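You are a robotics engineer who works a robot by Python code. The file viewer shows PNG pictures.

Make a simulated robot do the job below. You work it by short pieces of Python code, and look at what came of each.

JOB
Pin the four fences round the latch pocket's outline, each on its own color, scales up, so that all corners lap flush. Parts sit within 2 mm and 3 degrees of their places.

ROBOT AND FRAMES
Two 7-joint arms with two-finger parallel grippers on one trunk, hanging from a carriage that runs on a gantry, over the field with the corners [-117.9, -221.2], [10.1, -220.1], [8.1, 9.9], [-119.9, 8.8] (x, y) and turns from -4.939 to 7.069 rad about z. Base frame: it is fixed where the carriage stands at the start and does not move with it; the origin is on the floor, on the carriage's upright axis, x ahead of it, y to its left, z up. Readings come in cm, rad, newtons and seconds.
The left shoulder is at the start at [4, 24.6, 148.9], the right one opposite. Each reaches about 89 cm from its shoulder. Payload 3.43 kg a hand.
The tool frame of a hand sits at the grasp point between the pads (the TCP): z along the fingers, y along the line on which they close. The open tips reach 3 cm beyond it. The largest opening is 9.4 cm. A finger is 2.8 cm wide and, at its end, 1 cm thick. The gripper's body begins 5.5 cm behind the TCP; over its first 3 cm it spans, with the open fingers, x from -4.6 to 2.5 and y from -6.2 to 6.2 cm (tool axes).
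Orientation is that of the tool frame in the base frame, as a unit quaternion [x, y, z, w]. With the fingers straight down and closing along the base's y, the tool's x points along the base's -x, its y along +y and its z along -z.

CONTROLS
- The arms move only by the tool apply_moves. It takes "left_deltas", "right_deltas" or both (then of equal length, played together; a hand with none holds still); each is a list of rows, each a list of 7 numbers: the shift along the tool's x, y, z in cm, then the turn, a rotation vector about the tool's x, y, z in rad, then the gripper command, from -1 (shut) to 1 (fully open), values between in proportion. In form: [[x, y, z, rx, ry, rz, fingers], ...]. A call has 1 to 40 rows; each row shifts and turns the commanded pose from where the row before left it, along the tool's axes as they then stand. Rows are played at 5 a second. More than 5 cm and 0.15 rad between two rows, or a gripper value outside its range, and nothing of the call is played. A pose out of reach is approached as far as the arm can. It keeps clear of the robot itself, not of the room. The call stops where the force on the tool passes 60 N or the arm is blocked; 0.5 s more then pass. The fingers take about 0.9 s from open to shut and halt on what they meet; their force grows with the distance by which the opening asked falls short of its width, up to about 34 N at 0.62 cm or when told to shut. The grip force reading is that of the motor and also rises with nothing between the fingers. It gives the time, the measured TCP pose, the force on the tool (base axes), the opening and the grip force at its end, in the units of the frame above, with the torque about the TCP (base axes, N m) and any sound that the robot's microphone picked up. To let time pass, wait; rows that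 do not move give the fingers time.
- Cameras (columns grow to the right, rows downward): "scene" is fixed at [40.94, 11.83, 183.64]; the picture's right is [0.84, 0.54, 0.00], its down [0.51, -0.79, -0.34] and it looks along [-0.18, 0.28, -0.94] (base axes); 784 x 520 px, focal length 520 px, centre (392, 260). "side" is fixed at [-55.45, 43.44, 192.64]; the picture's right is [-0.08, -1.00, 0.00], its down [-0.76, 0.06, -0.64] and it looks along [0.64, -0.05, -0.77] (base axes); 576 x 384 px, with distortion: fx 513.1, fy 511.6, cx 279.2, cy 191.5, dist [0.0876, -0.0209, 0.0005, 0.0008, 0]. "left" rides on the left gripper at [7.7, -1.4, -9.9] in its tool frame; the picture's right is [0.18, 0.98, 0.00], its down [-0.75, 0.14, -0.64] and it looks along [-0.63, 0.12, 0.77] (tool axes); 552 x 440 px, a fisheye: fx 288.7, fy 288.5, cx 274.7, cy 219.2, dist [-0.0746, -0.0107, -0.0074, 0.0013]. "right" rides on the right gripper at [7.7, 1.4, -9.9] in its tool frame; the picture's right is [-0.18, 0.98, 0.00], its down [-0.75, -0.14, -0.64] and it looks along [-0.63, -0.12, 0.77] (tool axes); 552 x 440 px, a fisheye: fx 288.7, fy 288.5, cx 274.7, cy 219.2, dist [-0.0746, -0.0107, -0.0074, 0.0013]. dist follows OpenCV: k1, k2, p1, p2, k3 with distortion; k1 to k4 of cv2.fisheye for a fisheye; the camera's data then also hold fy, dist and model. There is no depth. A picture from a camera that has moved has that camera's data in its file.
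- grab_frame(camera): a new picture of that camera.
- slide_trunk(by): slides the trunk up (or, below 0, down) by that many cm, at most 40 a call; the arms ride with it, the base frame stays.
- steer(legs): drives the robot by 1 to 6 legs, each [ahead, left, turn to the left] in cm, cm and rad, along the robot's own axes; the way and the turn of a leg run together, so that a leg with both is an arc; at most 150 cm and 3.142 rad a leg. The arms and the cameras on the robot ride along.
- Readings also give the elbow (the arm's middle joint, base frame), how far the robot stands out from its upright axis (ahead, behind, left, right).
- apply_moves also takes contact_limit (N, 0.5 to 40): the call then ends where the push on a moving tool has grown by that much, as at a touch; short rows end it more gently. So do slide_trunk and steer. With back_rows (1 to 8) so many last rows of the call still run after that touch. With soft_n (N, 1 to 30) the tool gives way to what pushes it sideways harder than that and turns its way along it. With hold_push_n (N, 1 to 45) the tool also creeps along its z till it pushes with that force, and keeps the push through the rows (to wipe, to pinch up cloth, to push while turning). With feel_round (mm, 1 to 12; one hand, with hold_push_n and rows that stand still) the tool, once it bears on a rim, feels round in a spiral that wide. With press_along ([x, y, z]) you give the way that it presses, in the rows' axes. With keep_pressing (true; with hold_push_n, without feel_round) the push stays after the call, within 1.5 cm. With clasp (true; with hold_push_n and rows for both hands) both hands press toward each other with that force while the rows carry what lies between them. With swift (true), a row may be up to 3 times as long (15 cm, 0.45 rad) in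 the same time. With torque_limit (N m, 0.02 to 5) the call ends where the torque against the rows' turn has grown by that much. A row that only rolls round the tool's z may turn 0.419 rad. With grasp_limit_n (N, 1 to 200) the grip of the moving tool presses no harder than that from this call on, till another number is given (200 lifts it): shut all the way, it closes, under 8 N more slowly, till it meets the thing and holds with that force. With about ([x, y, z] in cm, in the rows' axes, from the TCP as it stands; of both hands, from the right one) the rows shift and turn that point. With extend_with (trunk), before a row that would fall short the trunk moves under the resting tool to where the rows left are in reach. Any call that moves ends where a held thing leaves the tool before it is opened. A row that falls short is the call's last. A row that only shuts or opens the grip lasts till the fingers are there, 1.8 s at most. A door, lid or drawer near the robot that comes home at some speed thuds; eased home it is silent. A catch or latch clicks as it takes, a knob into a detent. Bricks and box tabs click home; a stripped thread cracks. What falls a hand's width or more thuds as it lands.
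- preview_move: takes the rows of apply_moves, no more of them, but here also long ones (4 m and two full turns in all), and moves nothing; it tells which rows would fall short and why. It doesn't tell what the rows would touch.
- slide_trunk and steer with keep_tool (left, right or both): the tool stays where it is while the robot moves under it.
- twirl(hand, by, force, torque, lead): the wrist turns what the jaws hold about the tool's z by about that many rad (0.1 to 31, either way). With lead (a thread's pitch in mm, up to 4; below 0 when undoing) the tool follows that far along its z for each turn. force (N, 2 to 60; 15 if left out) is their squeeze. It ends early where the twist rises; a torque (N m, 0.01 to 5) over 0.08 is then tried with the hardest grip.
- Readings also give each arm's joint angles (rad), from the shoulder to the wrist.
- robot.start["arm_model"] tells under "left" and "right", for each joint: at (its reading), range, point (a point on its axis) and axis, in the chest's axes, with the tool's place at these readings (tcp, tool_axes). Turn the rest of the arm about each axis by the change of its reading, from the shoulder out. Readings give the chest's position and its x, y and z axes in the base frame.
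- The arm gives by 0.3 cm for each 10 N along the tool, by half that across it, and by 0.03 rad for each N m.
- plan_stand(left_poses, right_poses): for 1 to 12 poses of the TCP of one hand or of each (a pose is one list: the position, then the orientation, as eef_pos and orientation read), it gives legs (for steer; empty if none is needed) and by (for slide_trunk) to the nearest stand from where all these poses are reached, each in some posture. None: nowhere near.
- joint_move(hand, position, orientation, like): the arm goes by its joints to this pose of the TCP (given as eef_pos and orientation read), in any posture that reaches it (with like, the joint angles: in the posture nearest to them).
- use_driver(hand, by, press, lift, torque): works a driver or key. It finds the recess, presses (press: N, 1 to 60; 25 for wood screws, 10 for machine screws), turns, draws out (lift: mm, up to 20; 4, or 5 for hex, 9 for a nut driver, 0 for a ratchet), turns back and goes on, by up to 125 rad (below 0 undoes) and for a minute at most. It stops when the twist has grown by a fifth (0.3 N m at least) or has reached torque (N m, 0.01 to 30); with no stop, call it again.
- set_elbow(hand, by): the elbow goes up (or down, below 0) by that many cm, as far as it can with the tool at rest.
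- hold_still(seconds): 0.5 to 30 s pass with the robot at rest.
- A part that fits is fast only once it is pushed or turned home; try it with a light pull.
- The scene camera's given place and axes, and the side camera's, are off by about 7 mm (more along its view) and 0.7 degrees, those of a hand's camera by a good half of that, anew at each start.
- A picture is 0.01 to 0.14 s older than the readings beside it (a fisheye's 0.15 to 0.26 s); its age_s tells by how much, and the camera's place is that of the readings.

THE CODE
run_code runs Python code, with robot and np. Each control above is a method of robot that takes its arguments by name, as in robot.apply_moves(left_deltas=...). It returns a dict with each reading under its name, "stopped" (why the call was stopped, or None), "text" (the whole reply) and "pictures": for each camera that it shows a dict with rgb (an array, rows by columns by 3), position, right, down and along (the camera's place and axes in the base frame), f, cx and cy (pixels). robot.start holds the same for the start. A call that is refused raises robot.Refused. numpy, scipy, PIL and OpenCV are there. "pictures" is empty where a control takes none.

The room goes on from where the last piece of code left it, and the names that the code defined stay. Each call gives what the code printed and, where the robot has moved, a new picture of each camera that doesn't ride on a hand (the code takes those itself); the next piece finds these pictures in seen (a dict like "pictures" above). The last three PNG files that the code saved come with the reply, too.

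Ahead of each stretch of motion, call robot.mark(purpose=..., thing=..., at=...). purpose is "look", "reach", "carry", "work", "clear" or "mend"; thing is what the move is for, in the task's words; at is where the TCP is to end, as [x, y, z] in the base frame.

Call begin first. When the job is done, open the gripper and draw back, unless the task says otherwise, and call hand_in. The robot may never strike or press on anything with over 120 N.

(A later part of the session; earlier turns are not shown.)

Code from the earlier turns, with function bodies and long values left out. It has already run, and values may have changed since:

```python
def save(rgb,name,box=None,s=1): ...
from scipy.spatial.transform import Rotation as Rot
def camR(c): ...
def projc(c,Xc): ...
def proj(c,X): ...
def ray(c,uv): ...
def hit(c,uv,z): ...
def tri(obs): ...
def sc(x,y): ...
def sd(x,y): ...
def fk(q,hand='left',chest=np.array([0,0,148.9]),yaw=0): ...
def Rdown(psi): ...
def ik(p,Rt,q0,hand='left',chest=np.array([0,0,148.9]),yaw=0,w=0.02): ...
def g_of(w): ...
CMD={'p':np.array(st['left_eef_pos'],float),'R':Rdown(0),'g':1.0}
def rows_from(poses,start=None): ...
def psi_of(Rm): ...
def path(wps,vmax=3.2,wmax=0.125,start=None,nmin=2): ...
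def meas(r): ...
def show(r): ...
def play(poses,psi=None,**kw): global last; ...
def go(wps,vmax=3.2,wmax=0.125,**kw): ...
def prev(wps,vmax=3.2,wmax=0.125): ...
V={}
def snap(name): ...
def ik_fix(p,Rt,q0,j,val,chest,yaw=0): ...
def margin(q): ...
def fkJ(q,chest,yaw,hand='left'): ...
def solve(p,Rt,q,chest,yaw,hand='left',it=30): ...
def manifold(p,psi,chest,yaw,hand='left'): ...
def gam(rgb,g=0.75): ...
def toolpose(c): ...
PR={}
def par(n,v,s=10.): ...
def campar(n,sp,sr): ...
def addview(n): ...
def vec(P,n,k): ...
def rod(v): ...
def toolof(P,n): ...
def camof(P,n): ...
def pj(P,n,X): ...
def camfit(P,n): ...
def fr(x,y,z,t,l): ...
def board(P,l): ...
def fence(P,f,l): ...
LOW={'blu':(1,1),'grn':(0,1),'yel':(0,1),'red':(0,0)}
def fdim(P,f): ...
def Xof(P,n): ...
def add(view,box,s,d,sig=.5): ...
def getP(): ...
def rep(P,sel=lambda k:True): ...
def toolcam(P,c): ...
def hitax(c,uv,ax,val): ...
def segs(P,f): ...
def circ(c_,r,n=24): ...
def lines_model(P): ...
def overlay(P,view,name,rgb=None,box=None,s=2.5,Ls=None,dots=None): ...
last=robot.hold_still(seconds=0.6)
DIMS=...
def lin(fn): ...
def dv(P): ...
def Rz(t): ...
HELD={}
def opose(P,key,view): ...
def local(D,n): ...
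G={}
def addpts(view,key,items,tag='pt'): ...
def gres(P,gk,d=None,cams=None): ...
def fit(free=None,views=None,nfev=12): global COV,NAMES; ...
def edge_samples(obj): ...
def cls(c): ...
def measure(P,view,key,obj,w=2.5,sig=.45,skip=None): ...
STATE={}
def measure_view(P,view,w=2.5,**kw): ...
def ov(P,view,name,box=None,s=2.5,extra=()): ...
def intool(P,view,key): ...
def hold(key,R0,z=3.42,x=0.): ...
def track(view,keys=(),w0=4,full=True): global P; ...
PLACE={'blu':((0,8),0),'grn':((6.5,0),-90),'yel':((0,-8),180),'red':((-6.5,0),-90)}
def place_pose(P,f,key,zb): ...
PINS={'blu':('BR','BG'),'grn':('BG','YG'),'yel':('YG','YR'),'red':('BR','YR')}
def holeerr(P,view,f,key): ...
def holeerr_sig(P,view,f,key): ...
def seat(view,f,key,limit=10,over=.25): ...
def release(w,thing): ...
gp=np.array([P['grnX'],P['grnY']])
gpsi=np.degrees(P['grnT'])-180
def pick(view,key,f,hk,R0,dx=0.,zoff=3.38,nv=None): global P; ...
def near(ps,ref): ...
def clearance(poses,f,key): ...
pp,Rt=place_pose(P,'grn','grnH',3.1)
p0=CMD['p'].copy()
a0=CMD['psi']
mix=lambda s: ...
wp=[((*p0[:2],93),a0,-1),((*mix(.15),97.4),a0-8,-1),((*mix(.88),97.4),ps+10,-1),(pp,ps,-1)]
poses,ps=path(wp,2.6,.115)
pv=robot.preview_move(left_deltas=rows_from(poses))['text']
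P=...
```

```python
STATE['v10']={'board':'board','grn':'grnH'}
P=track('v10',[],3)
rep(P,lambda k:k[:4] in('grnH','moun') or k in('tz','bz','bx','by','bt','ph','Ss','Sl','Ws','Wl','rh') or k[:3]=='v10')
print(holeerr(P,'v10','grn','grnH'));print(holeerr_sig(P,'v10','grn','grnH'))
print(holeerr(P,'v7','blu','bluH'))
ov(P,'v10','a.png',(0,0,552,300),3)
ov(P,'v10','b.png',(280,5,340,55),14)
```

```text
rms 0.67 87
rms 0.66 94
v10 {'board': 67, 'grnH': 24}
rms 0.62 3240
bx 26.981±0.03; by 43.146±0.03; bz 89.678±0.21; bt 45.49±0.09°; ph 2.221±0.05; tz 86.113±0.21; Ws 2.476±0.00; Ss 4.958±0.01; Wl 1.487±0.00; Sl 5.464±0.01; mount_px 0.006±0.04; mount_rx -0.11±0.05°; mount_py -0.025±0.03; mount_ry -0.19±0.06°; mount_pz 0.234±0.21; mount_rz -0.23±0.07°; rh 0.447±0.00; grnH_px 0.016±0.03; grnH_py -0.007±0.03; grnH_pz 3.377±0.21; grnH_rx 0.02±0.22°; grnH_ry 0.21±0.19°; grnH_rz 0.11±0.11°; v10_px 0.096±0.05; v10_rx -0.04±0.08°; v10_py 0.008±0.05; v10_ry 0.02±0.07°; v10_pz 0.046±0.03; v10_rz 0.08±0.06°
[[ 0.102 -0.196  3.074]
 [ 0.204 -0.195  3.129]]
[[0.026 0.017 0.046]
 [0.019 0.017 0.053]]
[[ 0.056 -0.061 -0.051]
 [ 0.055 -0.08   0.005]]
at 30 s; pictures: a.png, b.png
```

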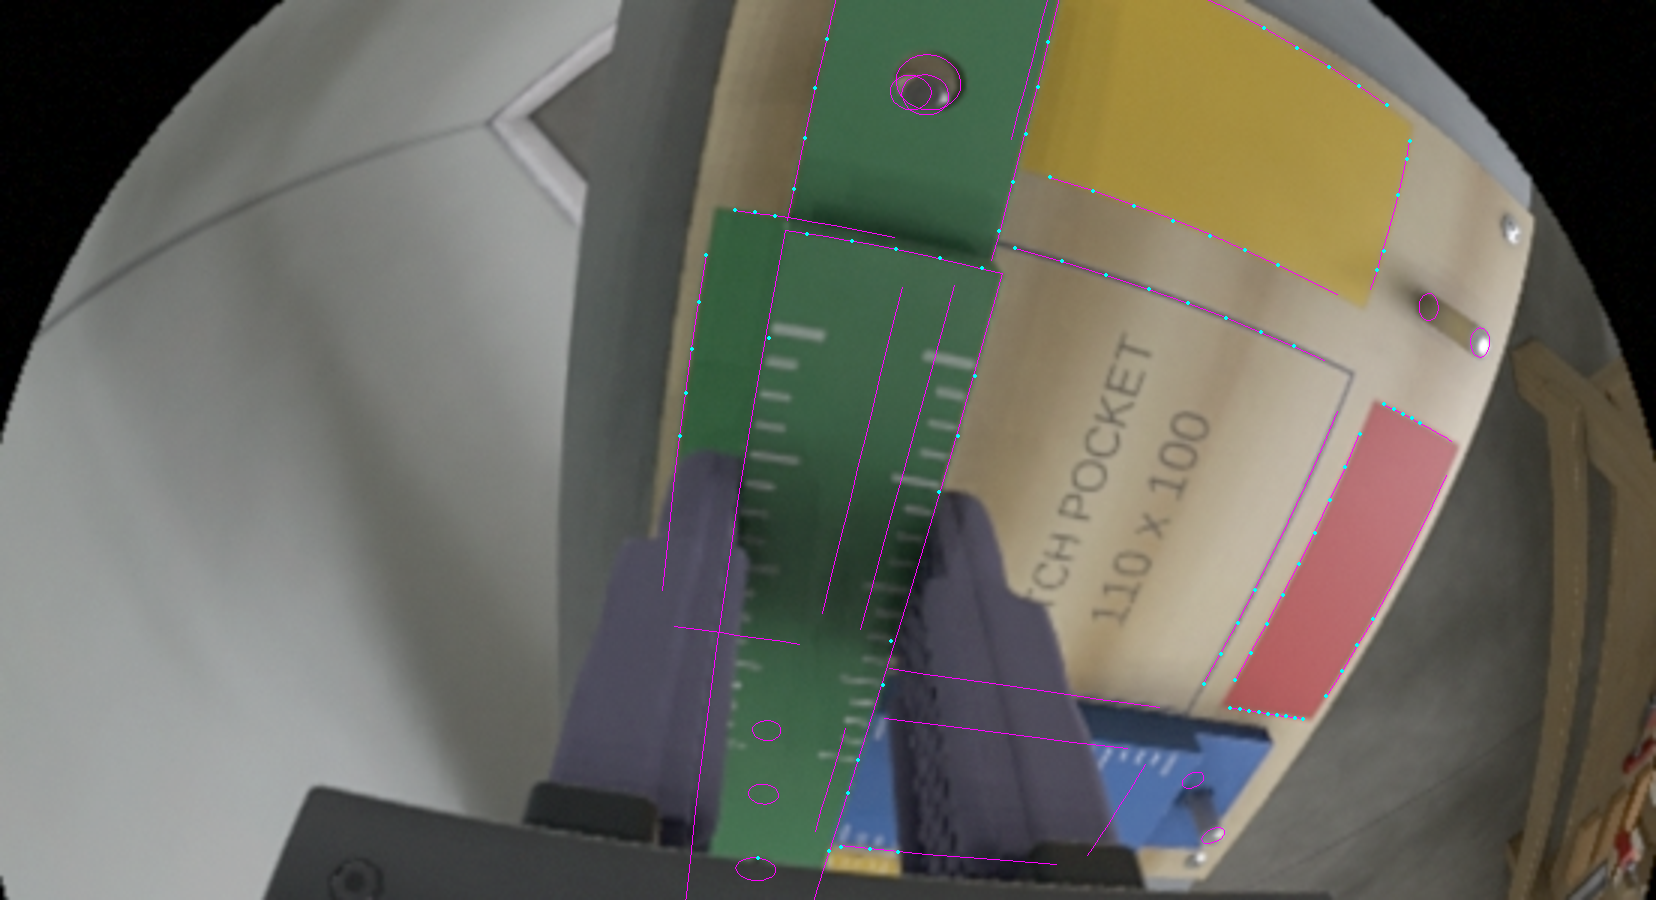

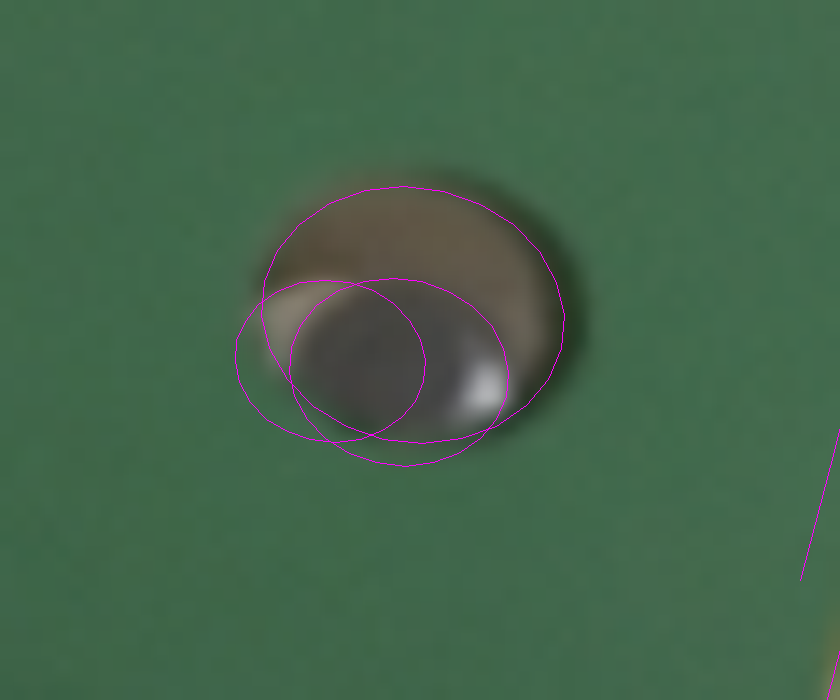

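```python
def seat(view,f,key,bias=(0,0),limit=10,over=.25):
    e=holeerr(P,view,f,key);e[:,:2]-=np.array(bias)
    q=np.array([local(P,'q_'+w) for w in PINS[f]],float)
    d0=q[1]-q[0];d1=d0+e[1]-e[0]
    dyaw=-np.degrees(np.arctan2(d0[0]*d1[1]-d0[1]*d1[0],d0[:2]@d1[:2]))
    dxy=-(Rz(P['bt'])@e.mean(0))[:2];zb=e[:,2].mean()
    p=CMD['p'].copy();p[:2]+=dxy;z0=p[2];ps=CMD['psi']+dyaw
    Et=Rdown(CMD['psi']).T@CMD['R'];Rn=Rdown(ps)@Et
    zs=np.r_[z0-.1,z0-.35,np.linspace(z0-.7,z0-zb-over,9)]
    print('dxy',dxy,'dyaw',dyaw,'seat z',z0-zb)
    r=play([(np.r_[p[:2],z],Rn,-1.) for z in zs],ps,contact_limit=limit)
    print(r['text'][:120]);return r,z0-zb
r,zs=seat('v10','grn','grnH',bias=(.02,-.03))
c=snap('v11');c['nocmd']=True;addview('v11');STATE['v11']=dict(STATE['v10'])
P=track('v11',[],5,full=False);print(holeerr(P,'v11','grn','grnH'));ov(P,'v11','a.png',(0,0,552,300),3)
save(gam(robot.grab_frame(camera='side')['pictures']['side']['rgb']),'b.png',(180,140,330,270),7)
```

```text
dxy [-0.211  0.021] dyaw -0.362754683844213 seat z 93.0022994599871
t 32.4 stopped stopped in row 10 (left hand): the force on the tool changed by as much as was asked; the commanded pose now lies on the row's line, as far along as the tool got pos [31.43 47.73 93.94] psi 135.44 zaxis [  -0.71   -0.14 -100.  ] F [0.8, -0.2, 0.5] T [-0.04, -0.12, 0.06] w 2.9 gf 33.5
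   cmd [31.354 47.795 92.752] 135.27 q [1.033, 1.278, -1.894, 1.651, -0.745, -0.204, -2.039] elbow [14.38, 56.08, 141.71] chest [0.1, -0.04, 149.06]
t: 32.4
left_eef_pos: [31.43, 47.73, 93.94]
left_orientation: [0.925, -0.379, -0.003, 0.002]
left_wrist_force: [0.8, -0.
rms 2.25 75
rms 1.70 82
v11 {'board': 53, 'grnH': 26}
rms 1.42 85
[[-0.073  0.004  0.844]
 [-0.078  0.004  0.823]]
at 32 s; pictures: scene, side, a.png, b.png
```

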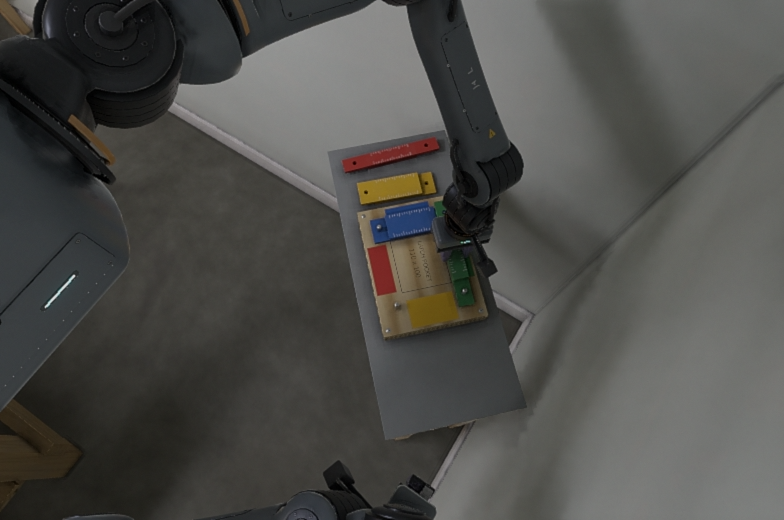

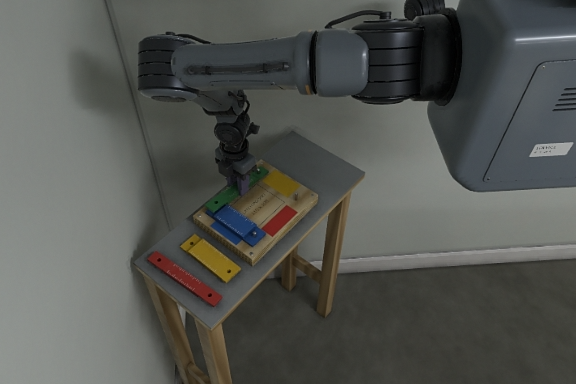

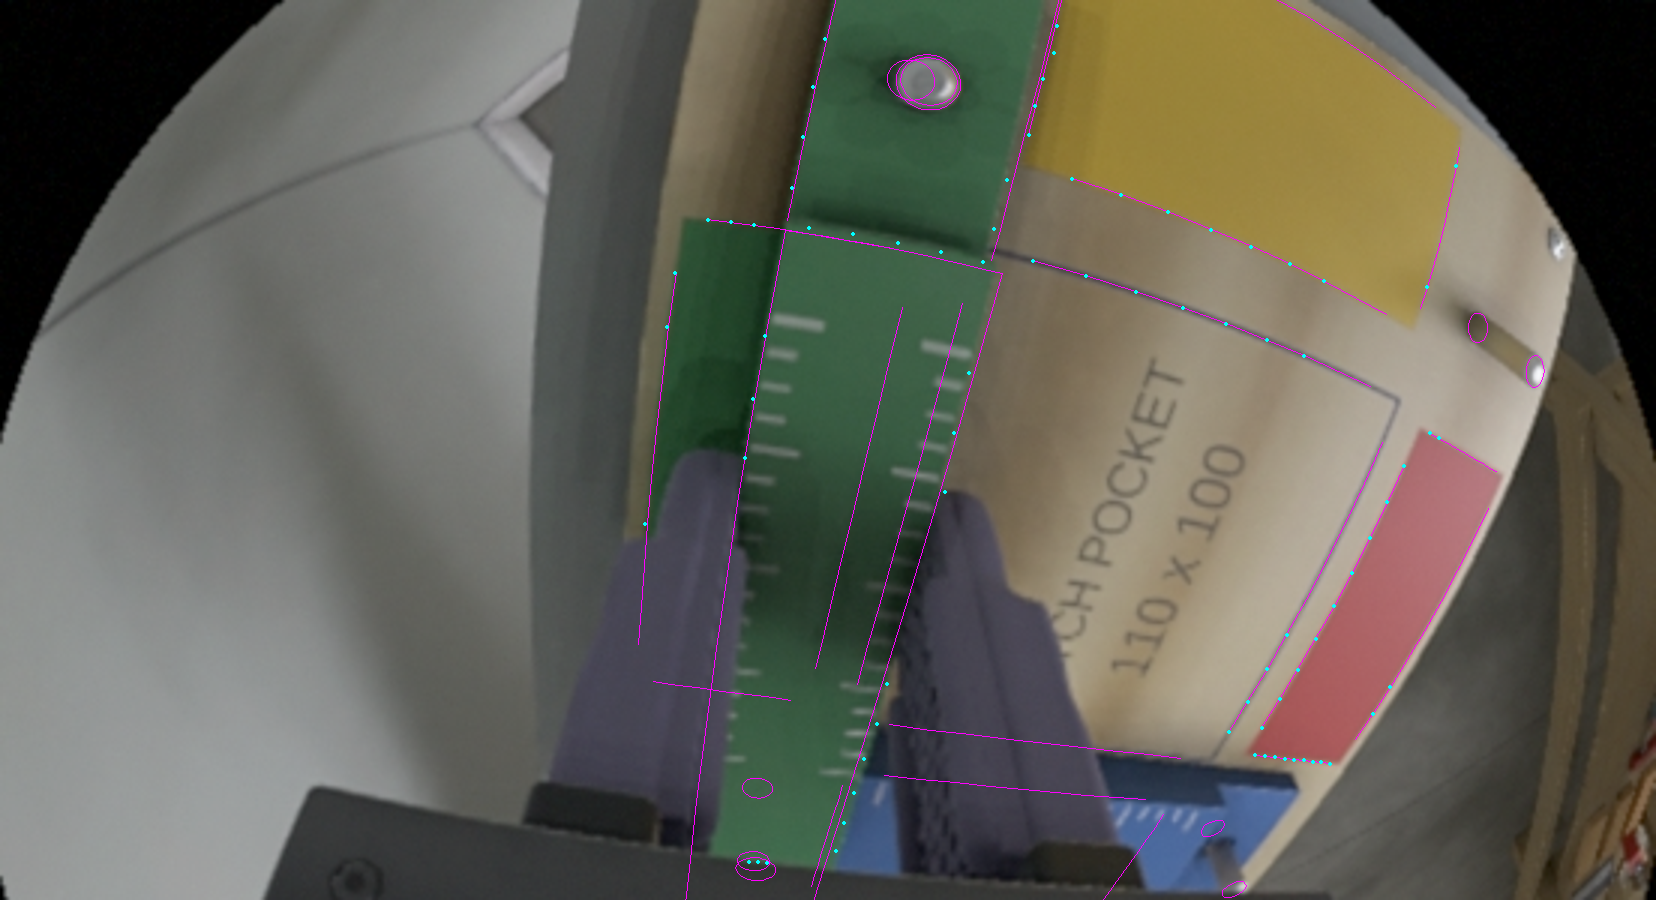

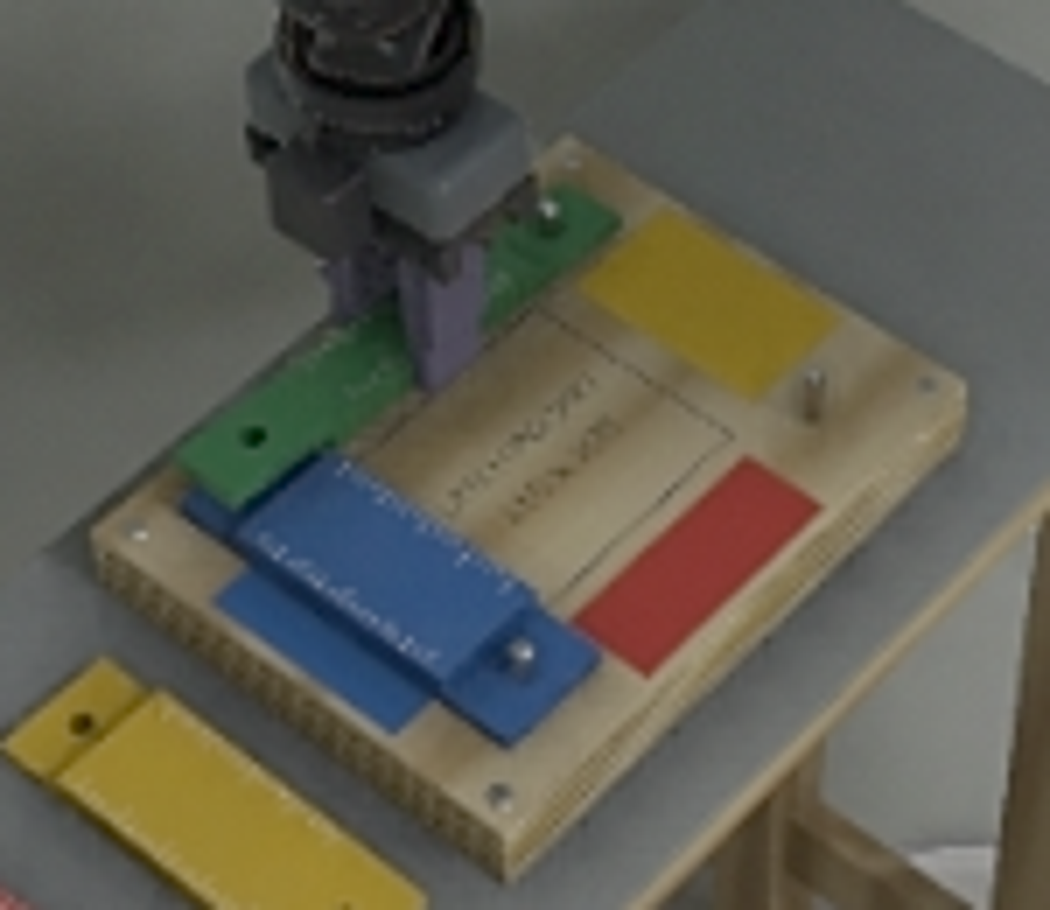

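```python
def rehold(new,old,ry=.1):
    hold(new,HELD[old],P[old+'_pz'],P[old+'_px'])
    for k in('py','rx','ry','rz'): PR[f'{new}_{k}'][0]=PR[f'{new}_{k}'][1]=P[f'{old}_{k}']
    PR[new+'_ry'][2]=ry;PR[new+'_py'][2]=.015;PR[new+'_rz'][2]=.002;PR[new+'_rx'][2]=.004;PR[new+'_pz'][2]=.15;PR[new+'_px'][2]=.15
rehold('grnH2','grnH');PR['grnH2_ry'][0]=-.04
G.pop(('v11','grnH','e'));STATE['v11']={'board':'board','grn':'grnH2'}
# scale ticks as point features: 17 ticks 0.5 cm apart, the long ones every 2 cm
ov(getP(),'v11','b.png',(220,60,350,300),5);ov(getP(),'v10','c.png',(220,60,350,300),5)
P=track('v11',['grnH2'],5,full=False);rep(P,lambda k:k.startswith('grnH2'))
print(holeerr(P,'v11','grn','grnH2'));ov(P,'v11','a.png',(200,0,460,300),4)
```

```text
rms 1.03 83
rms 1.09 90
v11 {'board': 55, 'grnH2': 28}
rms 0.92 95
grnH2_px 0.060±0.03; grnH2_py 0.026±0.01; grnH2_pz 3.532±0.05; grnH2_rx 0.17±0.26°; grnH2_ry -2.53±0.32°; grnH2_rz -0.43±0.12°
[[-0.182 -0.049  1.067]
 [-0.044 -0.029  0.282]]
at 32 s; pictures: b.png, c.png, a.png
```

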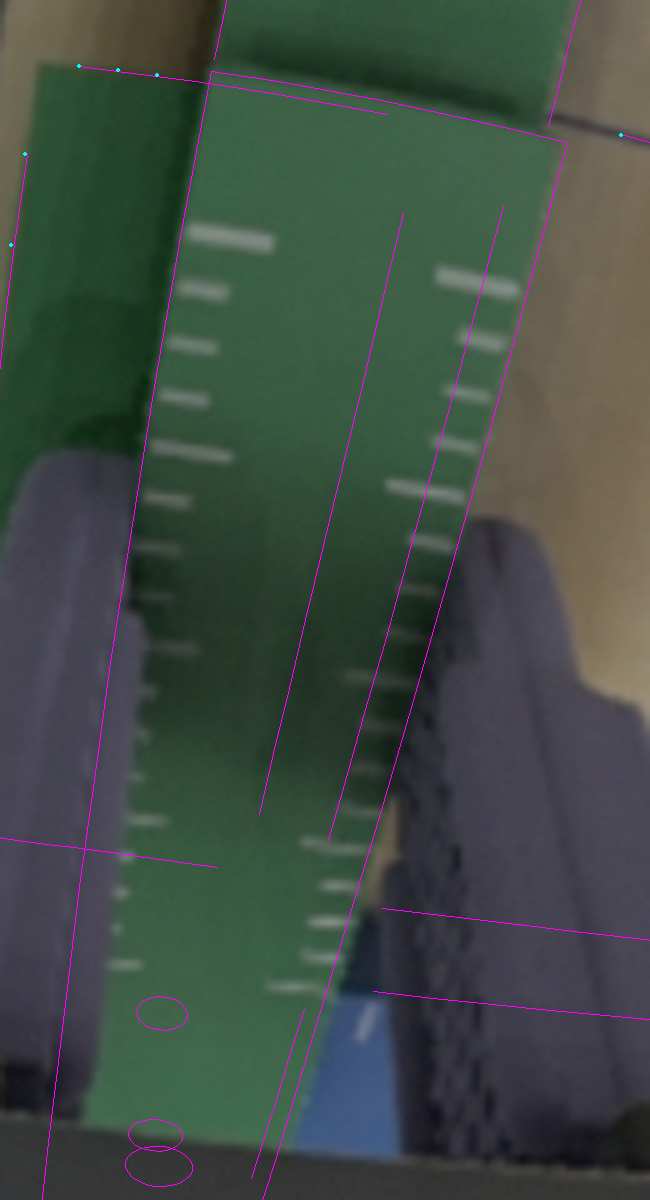

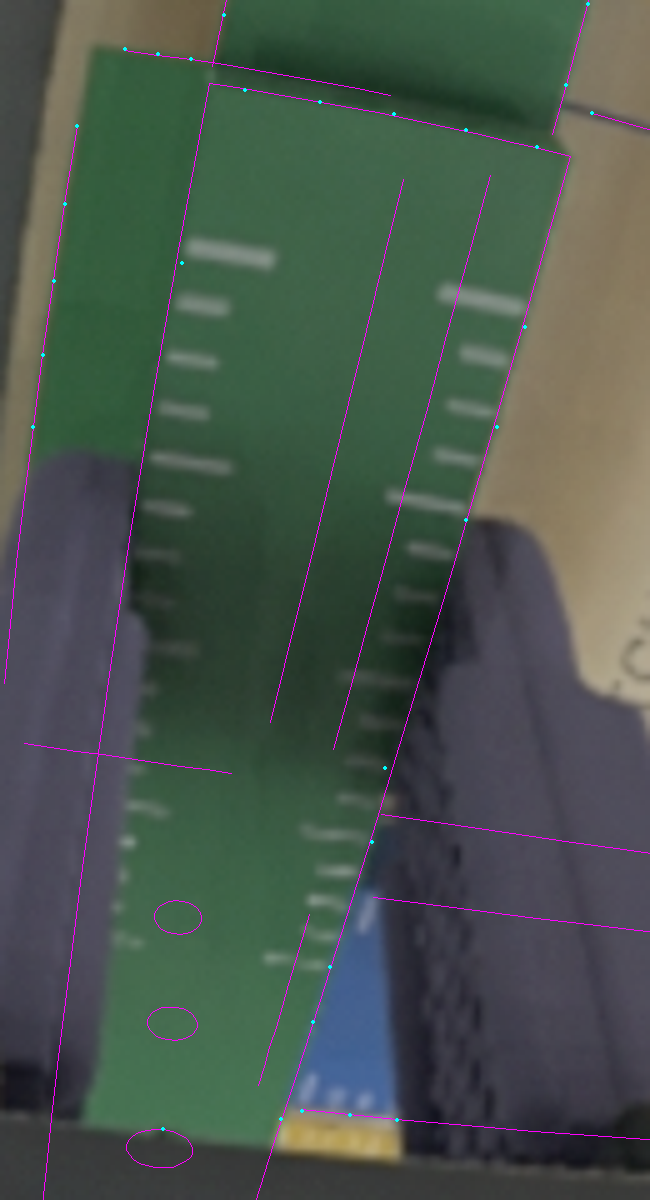

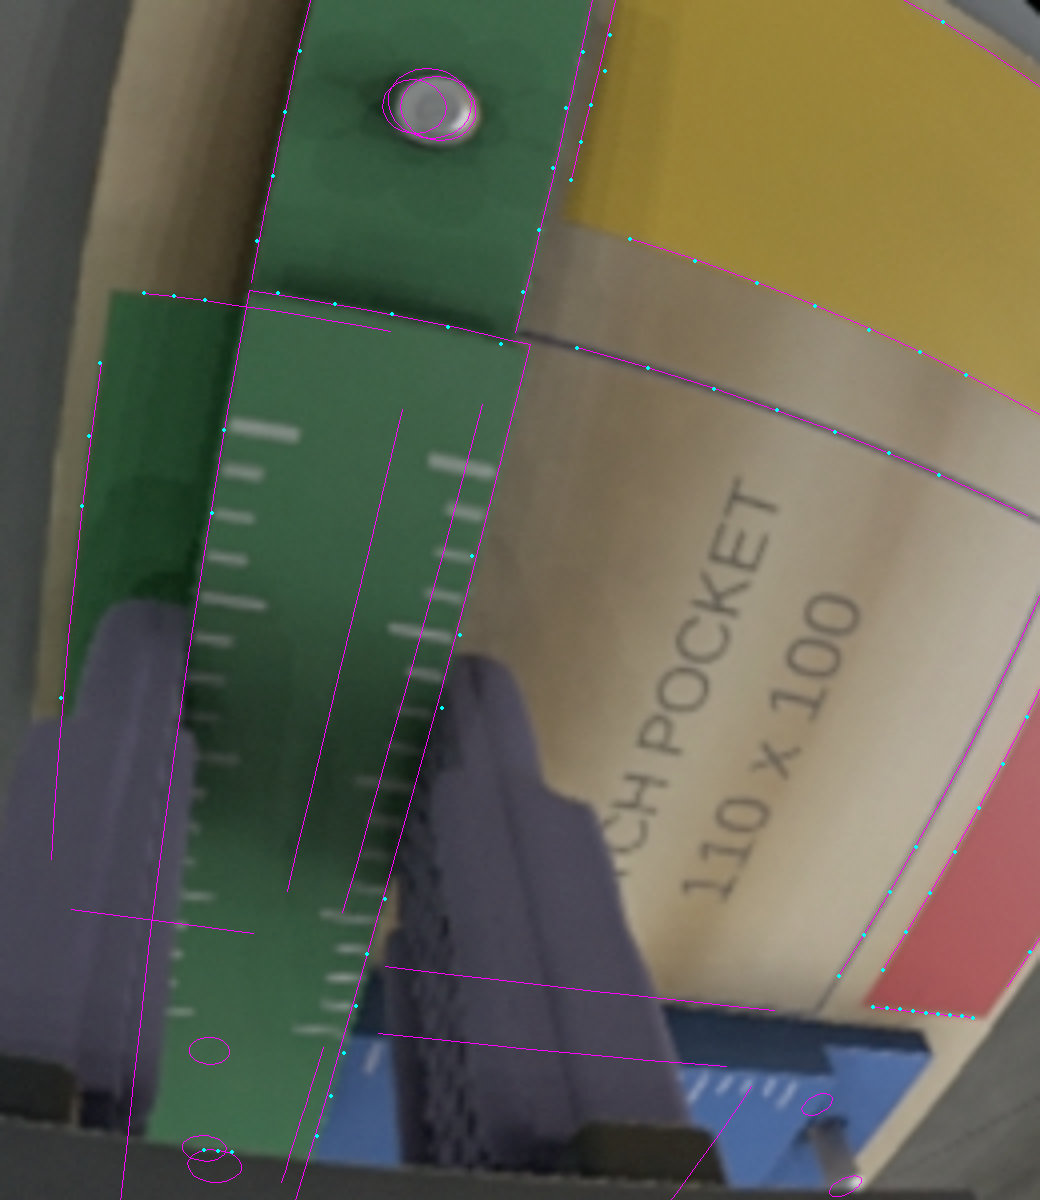

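```python
_measure=measure
def bodymask(X,u,kind): return u[1]>np.interp(u[0],[0,95,103,200,280,350,443,460,552],[330,330,262,279,288,294,297,340,340])-5
def measure(P,view,key,obj,w=2.5,sig=.45,skip=None):
    if view in V:
        sk=(lambda X,u,k: bodymask(X,u,k) or bool(skip and skip(X,u,k)))
    else: sk=skip
    return _measure(P,view,key,obj,w,sig,sk)
def rawpts(view,key,X,uv,s,tag='tk'):
    A=[];N=[];Mm=[]
    for x,u in zip(X,uv):
        a=np.zeros((3,len(DIMS)+1));a[:,-1]=x
        for nn in((1,0),(0,1)): A.append(a);N.append(nn);Mm.append(u)
    G[(view,key,tag)]=(np.array(A),np.array(N,float),np.array(Mm,float),np.full(len(A),s))
def backproj(P,view,key,uv,z):
    Ro,to=opose(P,key,view);c=camfit(P,view);d=ray(c,uv)@Ro;o=(c['position']-to)@Ro
    return o+d*((z-o[2])/d[:,2])[:,None]
for v in('v9','v10'): measure_view(P,v,1.5)
G.pop(('v11','grnH2','e'))
P=fit(nfev=6)
u10=np.array([(275,261),(232,468),(197,650),(168,812),(143,943),(439,291),(387,495),(340,676),(302,830),(265,958)])/5+[220,60]-.5
u11=np.array([(274,245),(233,458),(198,650),(166,821),(142,965),(436,274),(386,485),(346,676),(302,842),(267,986)])/5+[220,60]-.5
TK=backproj(P,'v10','grnH',u10,1.6);print(TK)
rawpts('v11','grnH2',TK,u11,.3)
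P=fit(free=lambda k:k.startswith(('v11_','grnH2')),views=['v11']);rep(P,lambda k:k.startswith(('grnH','v11')))
print(holeerr(P,'v11','grn','grnH2'),holeerr(P,'v10','grn','grnH'))
p11,R11=toolof(P,'v11');print(p11,psi_of(R11),R11[:,2]*100)
STATE['v11']['blu']='bluP';ov(P,'v11','a.png',(200,0,460,300),4);ov(P,'v11','b.png',(270,220,450,310),8)
```

```text
v9 {'board': 24, 'grnH': 35}
v10 {'board': 68, 'grnH': 26}
rms 0.62 3310
[[ 4.002  0.688  1.6  ]
 [ 1.996  0.696  1.6  ]
 [ 0.005  0.694  1.6  ]
 [-2.065  0.682  1.6  ]
 [-4.064  0.697  1.6  ]
 [ 4.008 -0.705  1.6  ]
 [ 1.985 -0.712  1.6  ]
 [-0.045 -0.715  1.6  ]
 [-2.057 -0.742  1.6  ]
 [-4.049 -0.711  1.6  ]]
rms 0.77 87
grnH_px 0.014±0.03; grnH_py -0.003±0.03; grnH_pz 3.388±0.21; grnH_rx 0.05±0.23°; grnH_ry 0.20±0.26°; grnH_rz 0.09±0.12°; v11_px -0.039±0.01; v11_rx -0.02±0.08°; v11_py 0.048±0.01; v11_ry 0.06±0.07°; v11_pz -0.024±0.02; v11_rz 0.10±0.05°; grnH2_px -0.052±0.03; grnH2_py -0.007±0.01; grnH2_pz 3.284±0.04; grnH2_rx -0.05±0.21°; grnH2_ry -4.87±0.46°; grnH2_rz 0.04±0.09°
[[-0.077  0.04   1.643]
 [-0.076  0.104  0.208]] [[ 0.1   -0.194  3.066]
 [ 0.206 -0.194  3.118]]
[31.503 47.748 93.888] 135.56020416970983 [ -0.858  -0.186 -99.996]
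at 32 s; pictures: a.png, b.png
```

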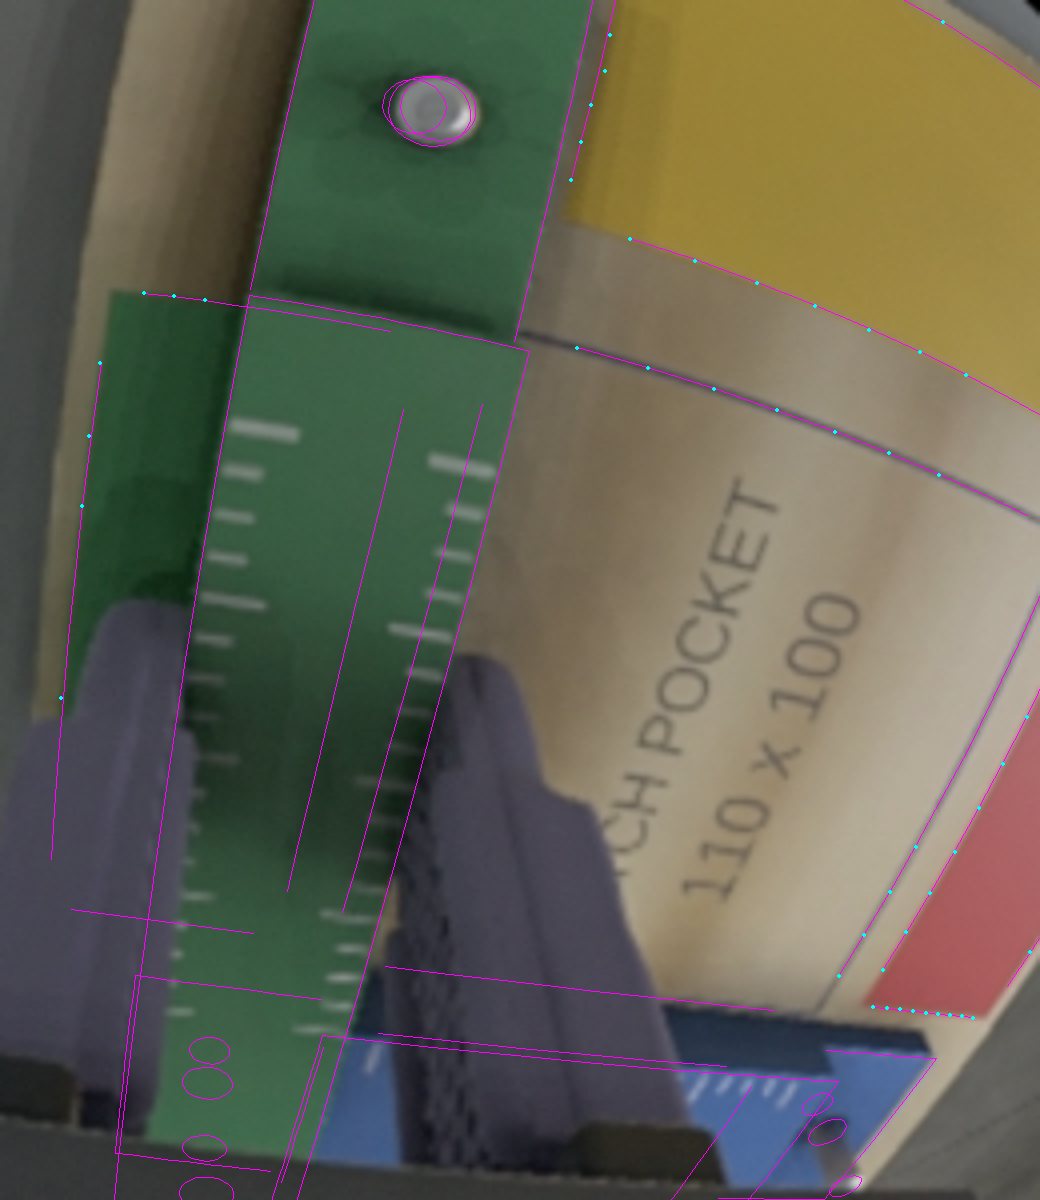

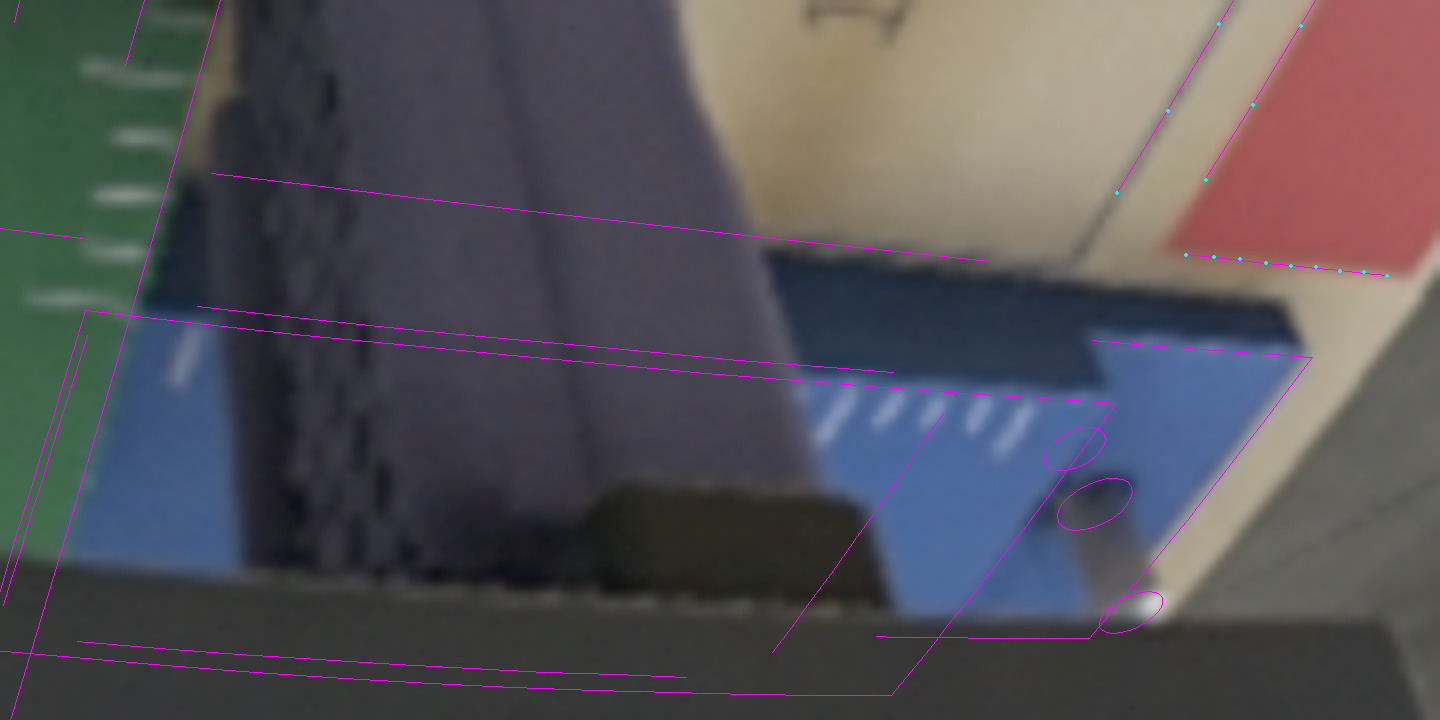

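```python
s3=robot.grab_frame(camera='scene')['pictures']['scene'];d3=robot.grab_frame(camera='side')['pictures']['side']
def flines(P,f,key,view):
    Ro,to=opose(P,key,view);Ls=[np.linspace(a,b,12)@Ro.T+to for a,b in segs(P,f)]
    for e,l in zip((-1,1),LOW[f]): Ls.append(circ((e*fdim(P,f)[0],0,P['H']*(.5 if l else 1)),P['rh'])@Ro.T+to)
    return Ls
Ls=flines(P,'grn','grnH2','v11')+flines(P,'blu','bluP','v11')
overlay(P,'side','a.png',rgb=d3['rgb'],box=(190,160,280,235),s=14,Ls=Ls)
overlay(P,'scene','b.png',rgb=s3['rgb'],box=(410,185,500,315),s=9,Ls=Ls)
save(gam(d3['rgb'],.6),'c.png',(190,180,250,230),20)
print(last['text'][:700])
```

```text
t: 32.4
left_eef_pos: [31.43, 47.73, 93.94]
left_orientation: [0.925, -0.379, -0.003, 0.002]
left_wrist_force: [0.8, -0.2, 0.5]
left_wrist_torque: [-0.04, -0.12, 0.06]
left_gripper_width: 2.9
left_gripper_force: 33.5
left_joint angles: [1.033, 1.278, -1.894, 1.651, -0.745, -0.204, -2.039]
left_elbow: [14.38, 56.08, 141.71]
right_eef_pos: [46.23, 4.15, 112.06]
right_orientation: [0.0, 1.0, 0.0, 0.0]
right_wrist_force: [0.4, -0.1, 0.6]
right_wrist_torque: [0.03, 0.02, 0.0]
right_gripper_width: 9.42
right_gripper_force: 0.1
right_joint angles: [0.41, -0.169, -0.691, 1.553, 0.335, -1.995, 0.391]
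right_elbow: [19.27, -16.89, 119.33]
left joints allow a turn about the tool's z of: [1.047, -5.061]
at 32 s; pictures: a.png, b.png, c.png
```

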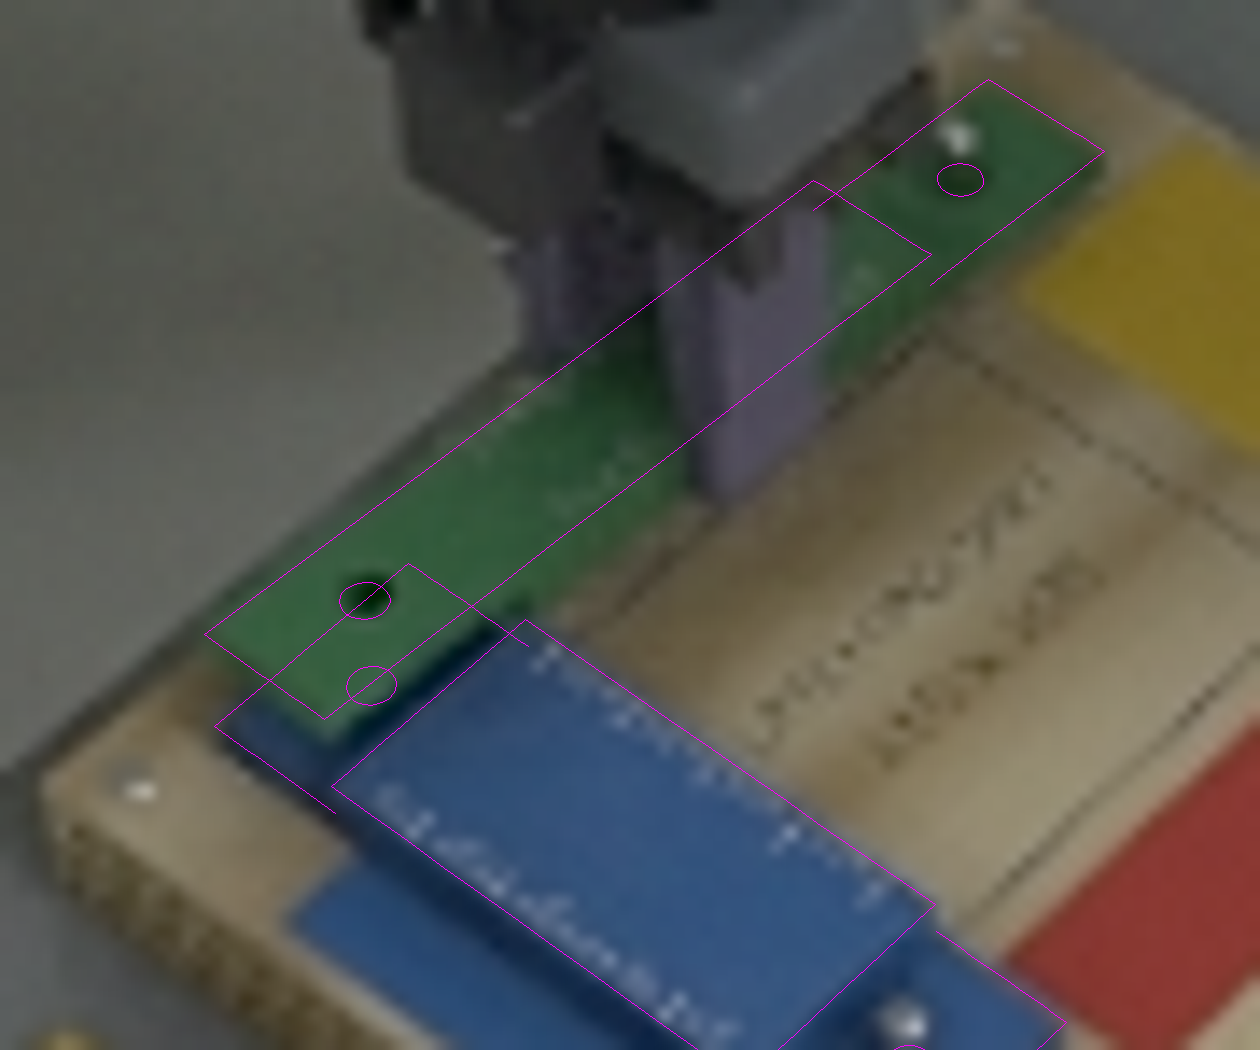

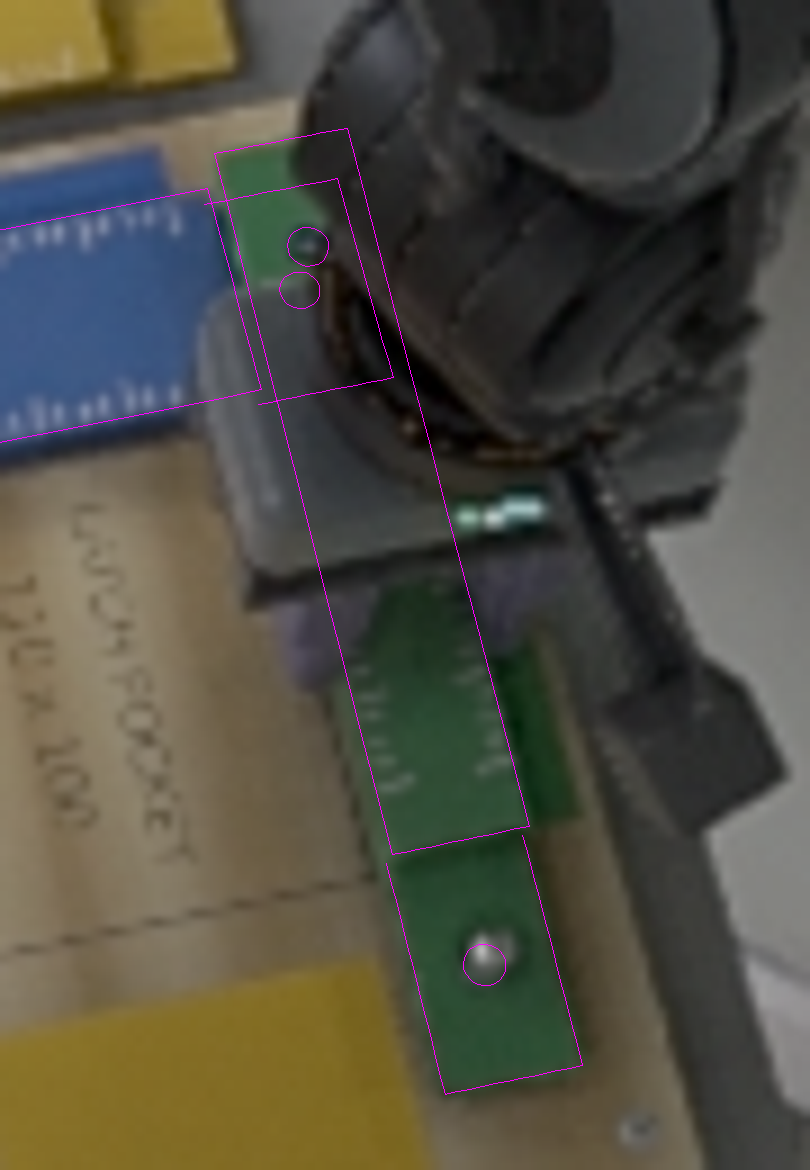

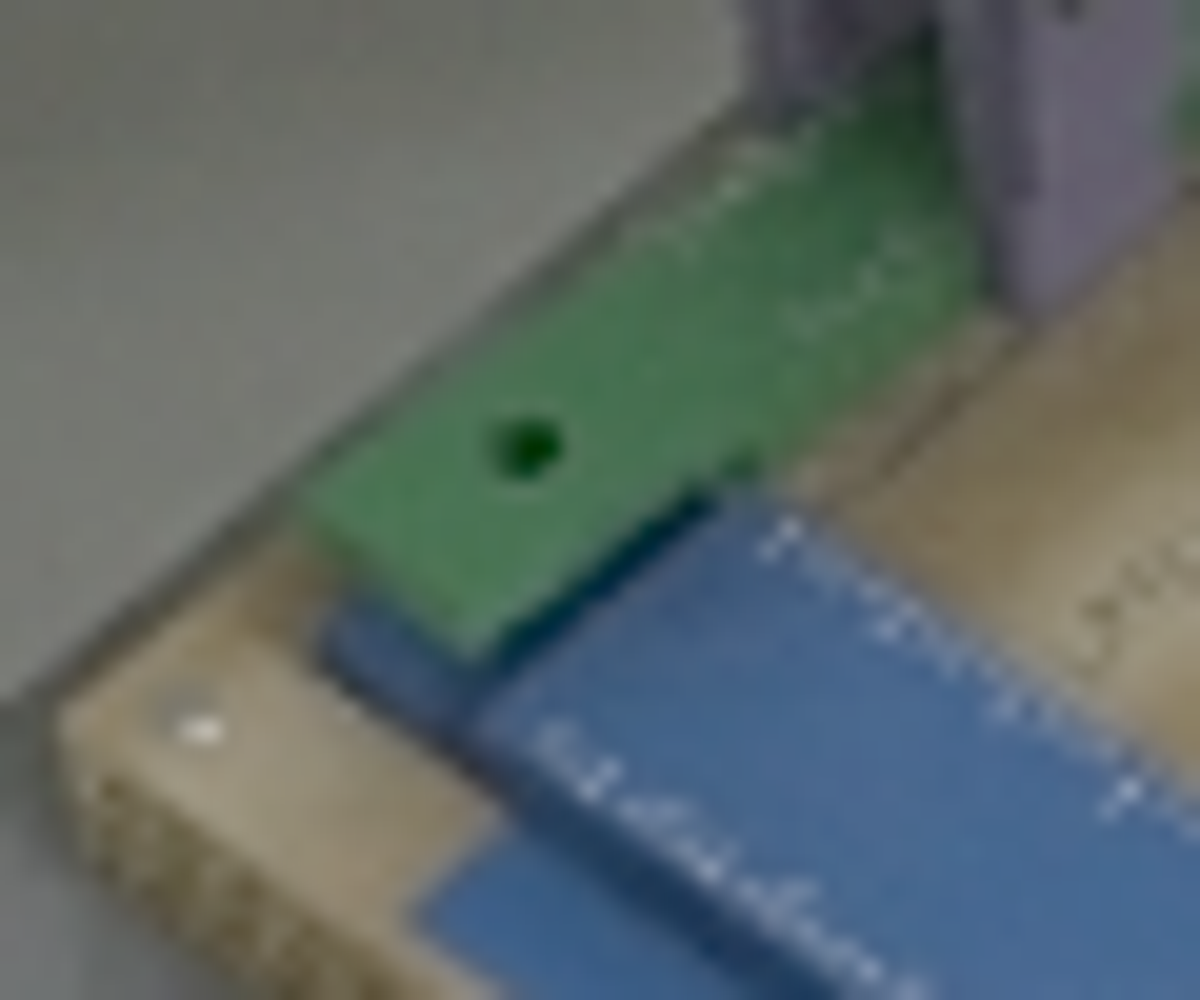

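```python
CMD['p'][2]=p11[2]
def relposes(view,f,key,zb,bias=(0,0),n=4,g=-1.):
    Ro,to=opose(P,key,view);(u,v),a=PLACE[f]
    Rd=Rz(P['bt']+np.radians(a));td=board(P,(u+bias[0],v+bias[1],zb))
    rv=Rot.from_matrix(Rd@Ro.T).as_rotvec();out=[]
    for s in np.linspace(0,1,n+1)[1:]:
        D=rod(rv*s);out.append((to+(td-to)*s+D@(CMD['p']-to),D@CMD['R'],g))
    return out
poses=relposes('v11','grn','grnH2',1.85,(0.01,0.0),5)
print(np.array(rows_from(poses)))
robot.mark(purpose='mend',thing='green fence',at=[*map(float,poses[-1][0])])
r=play(poses,near(psi_of(poses[-1][1]),-225),contact_limit=8)
c=snap('v12');c['nocmd']=True;addview('v12');rehold('grnH3','grnH2',.03);STATE['v12']={'board':'board','grn':'grnH3'}
P=getP();ov(P,'v12','a.png',(200,0,460,300),4);save(gam(c['rgb']),'b.png',(220,60,350,300),5)
```

```text
[[-0.045 -0.01  -0.183  0.002  0.018  0.    -1.   ]
 [-0.041 -0.01  -0.183  0.002  0.018  0.    -1.   ]
 [-0.038 -0.01  -0.182  0.002  0.018  0.    -1.   ]
 [-0.035 -0.011 -0.182  0.002  0.018  0.    -1.   ]
 [-0.031 -0.011 -0.181  0.002  0.018  0.    -1.   ]]
t 33.7 stopped None pos [31.18 47.88 94.71] psi 135.36 zaxis [  7.12  -5.3  -99.61] F [-0.2, -0.2, -0.1] T [-0.01, -0.04, 0.03] w 2.9 gf 34.6
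   cmd [31.23  47.985 94.792] 135.22 q [1.014, 1.354, -1.89, 1.703, -0.635, -0.182, -2.093] elbow [12.23, 56.74, 143.18] chest [0.08, -0.03, 149.08]
at 34 s; pictures: scene, side, a.png, b.png
```

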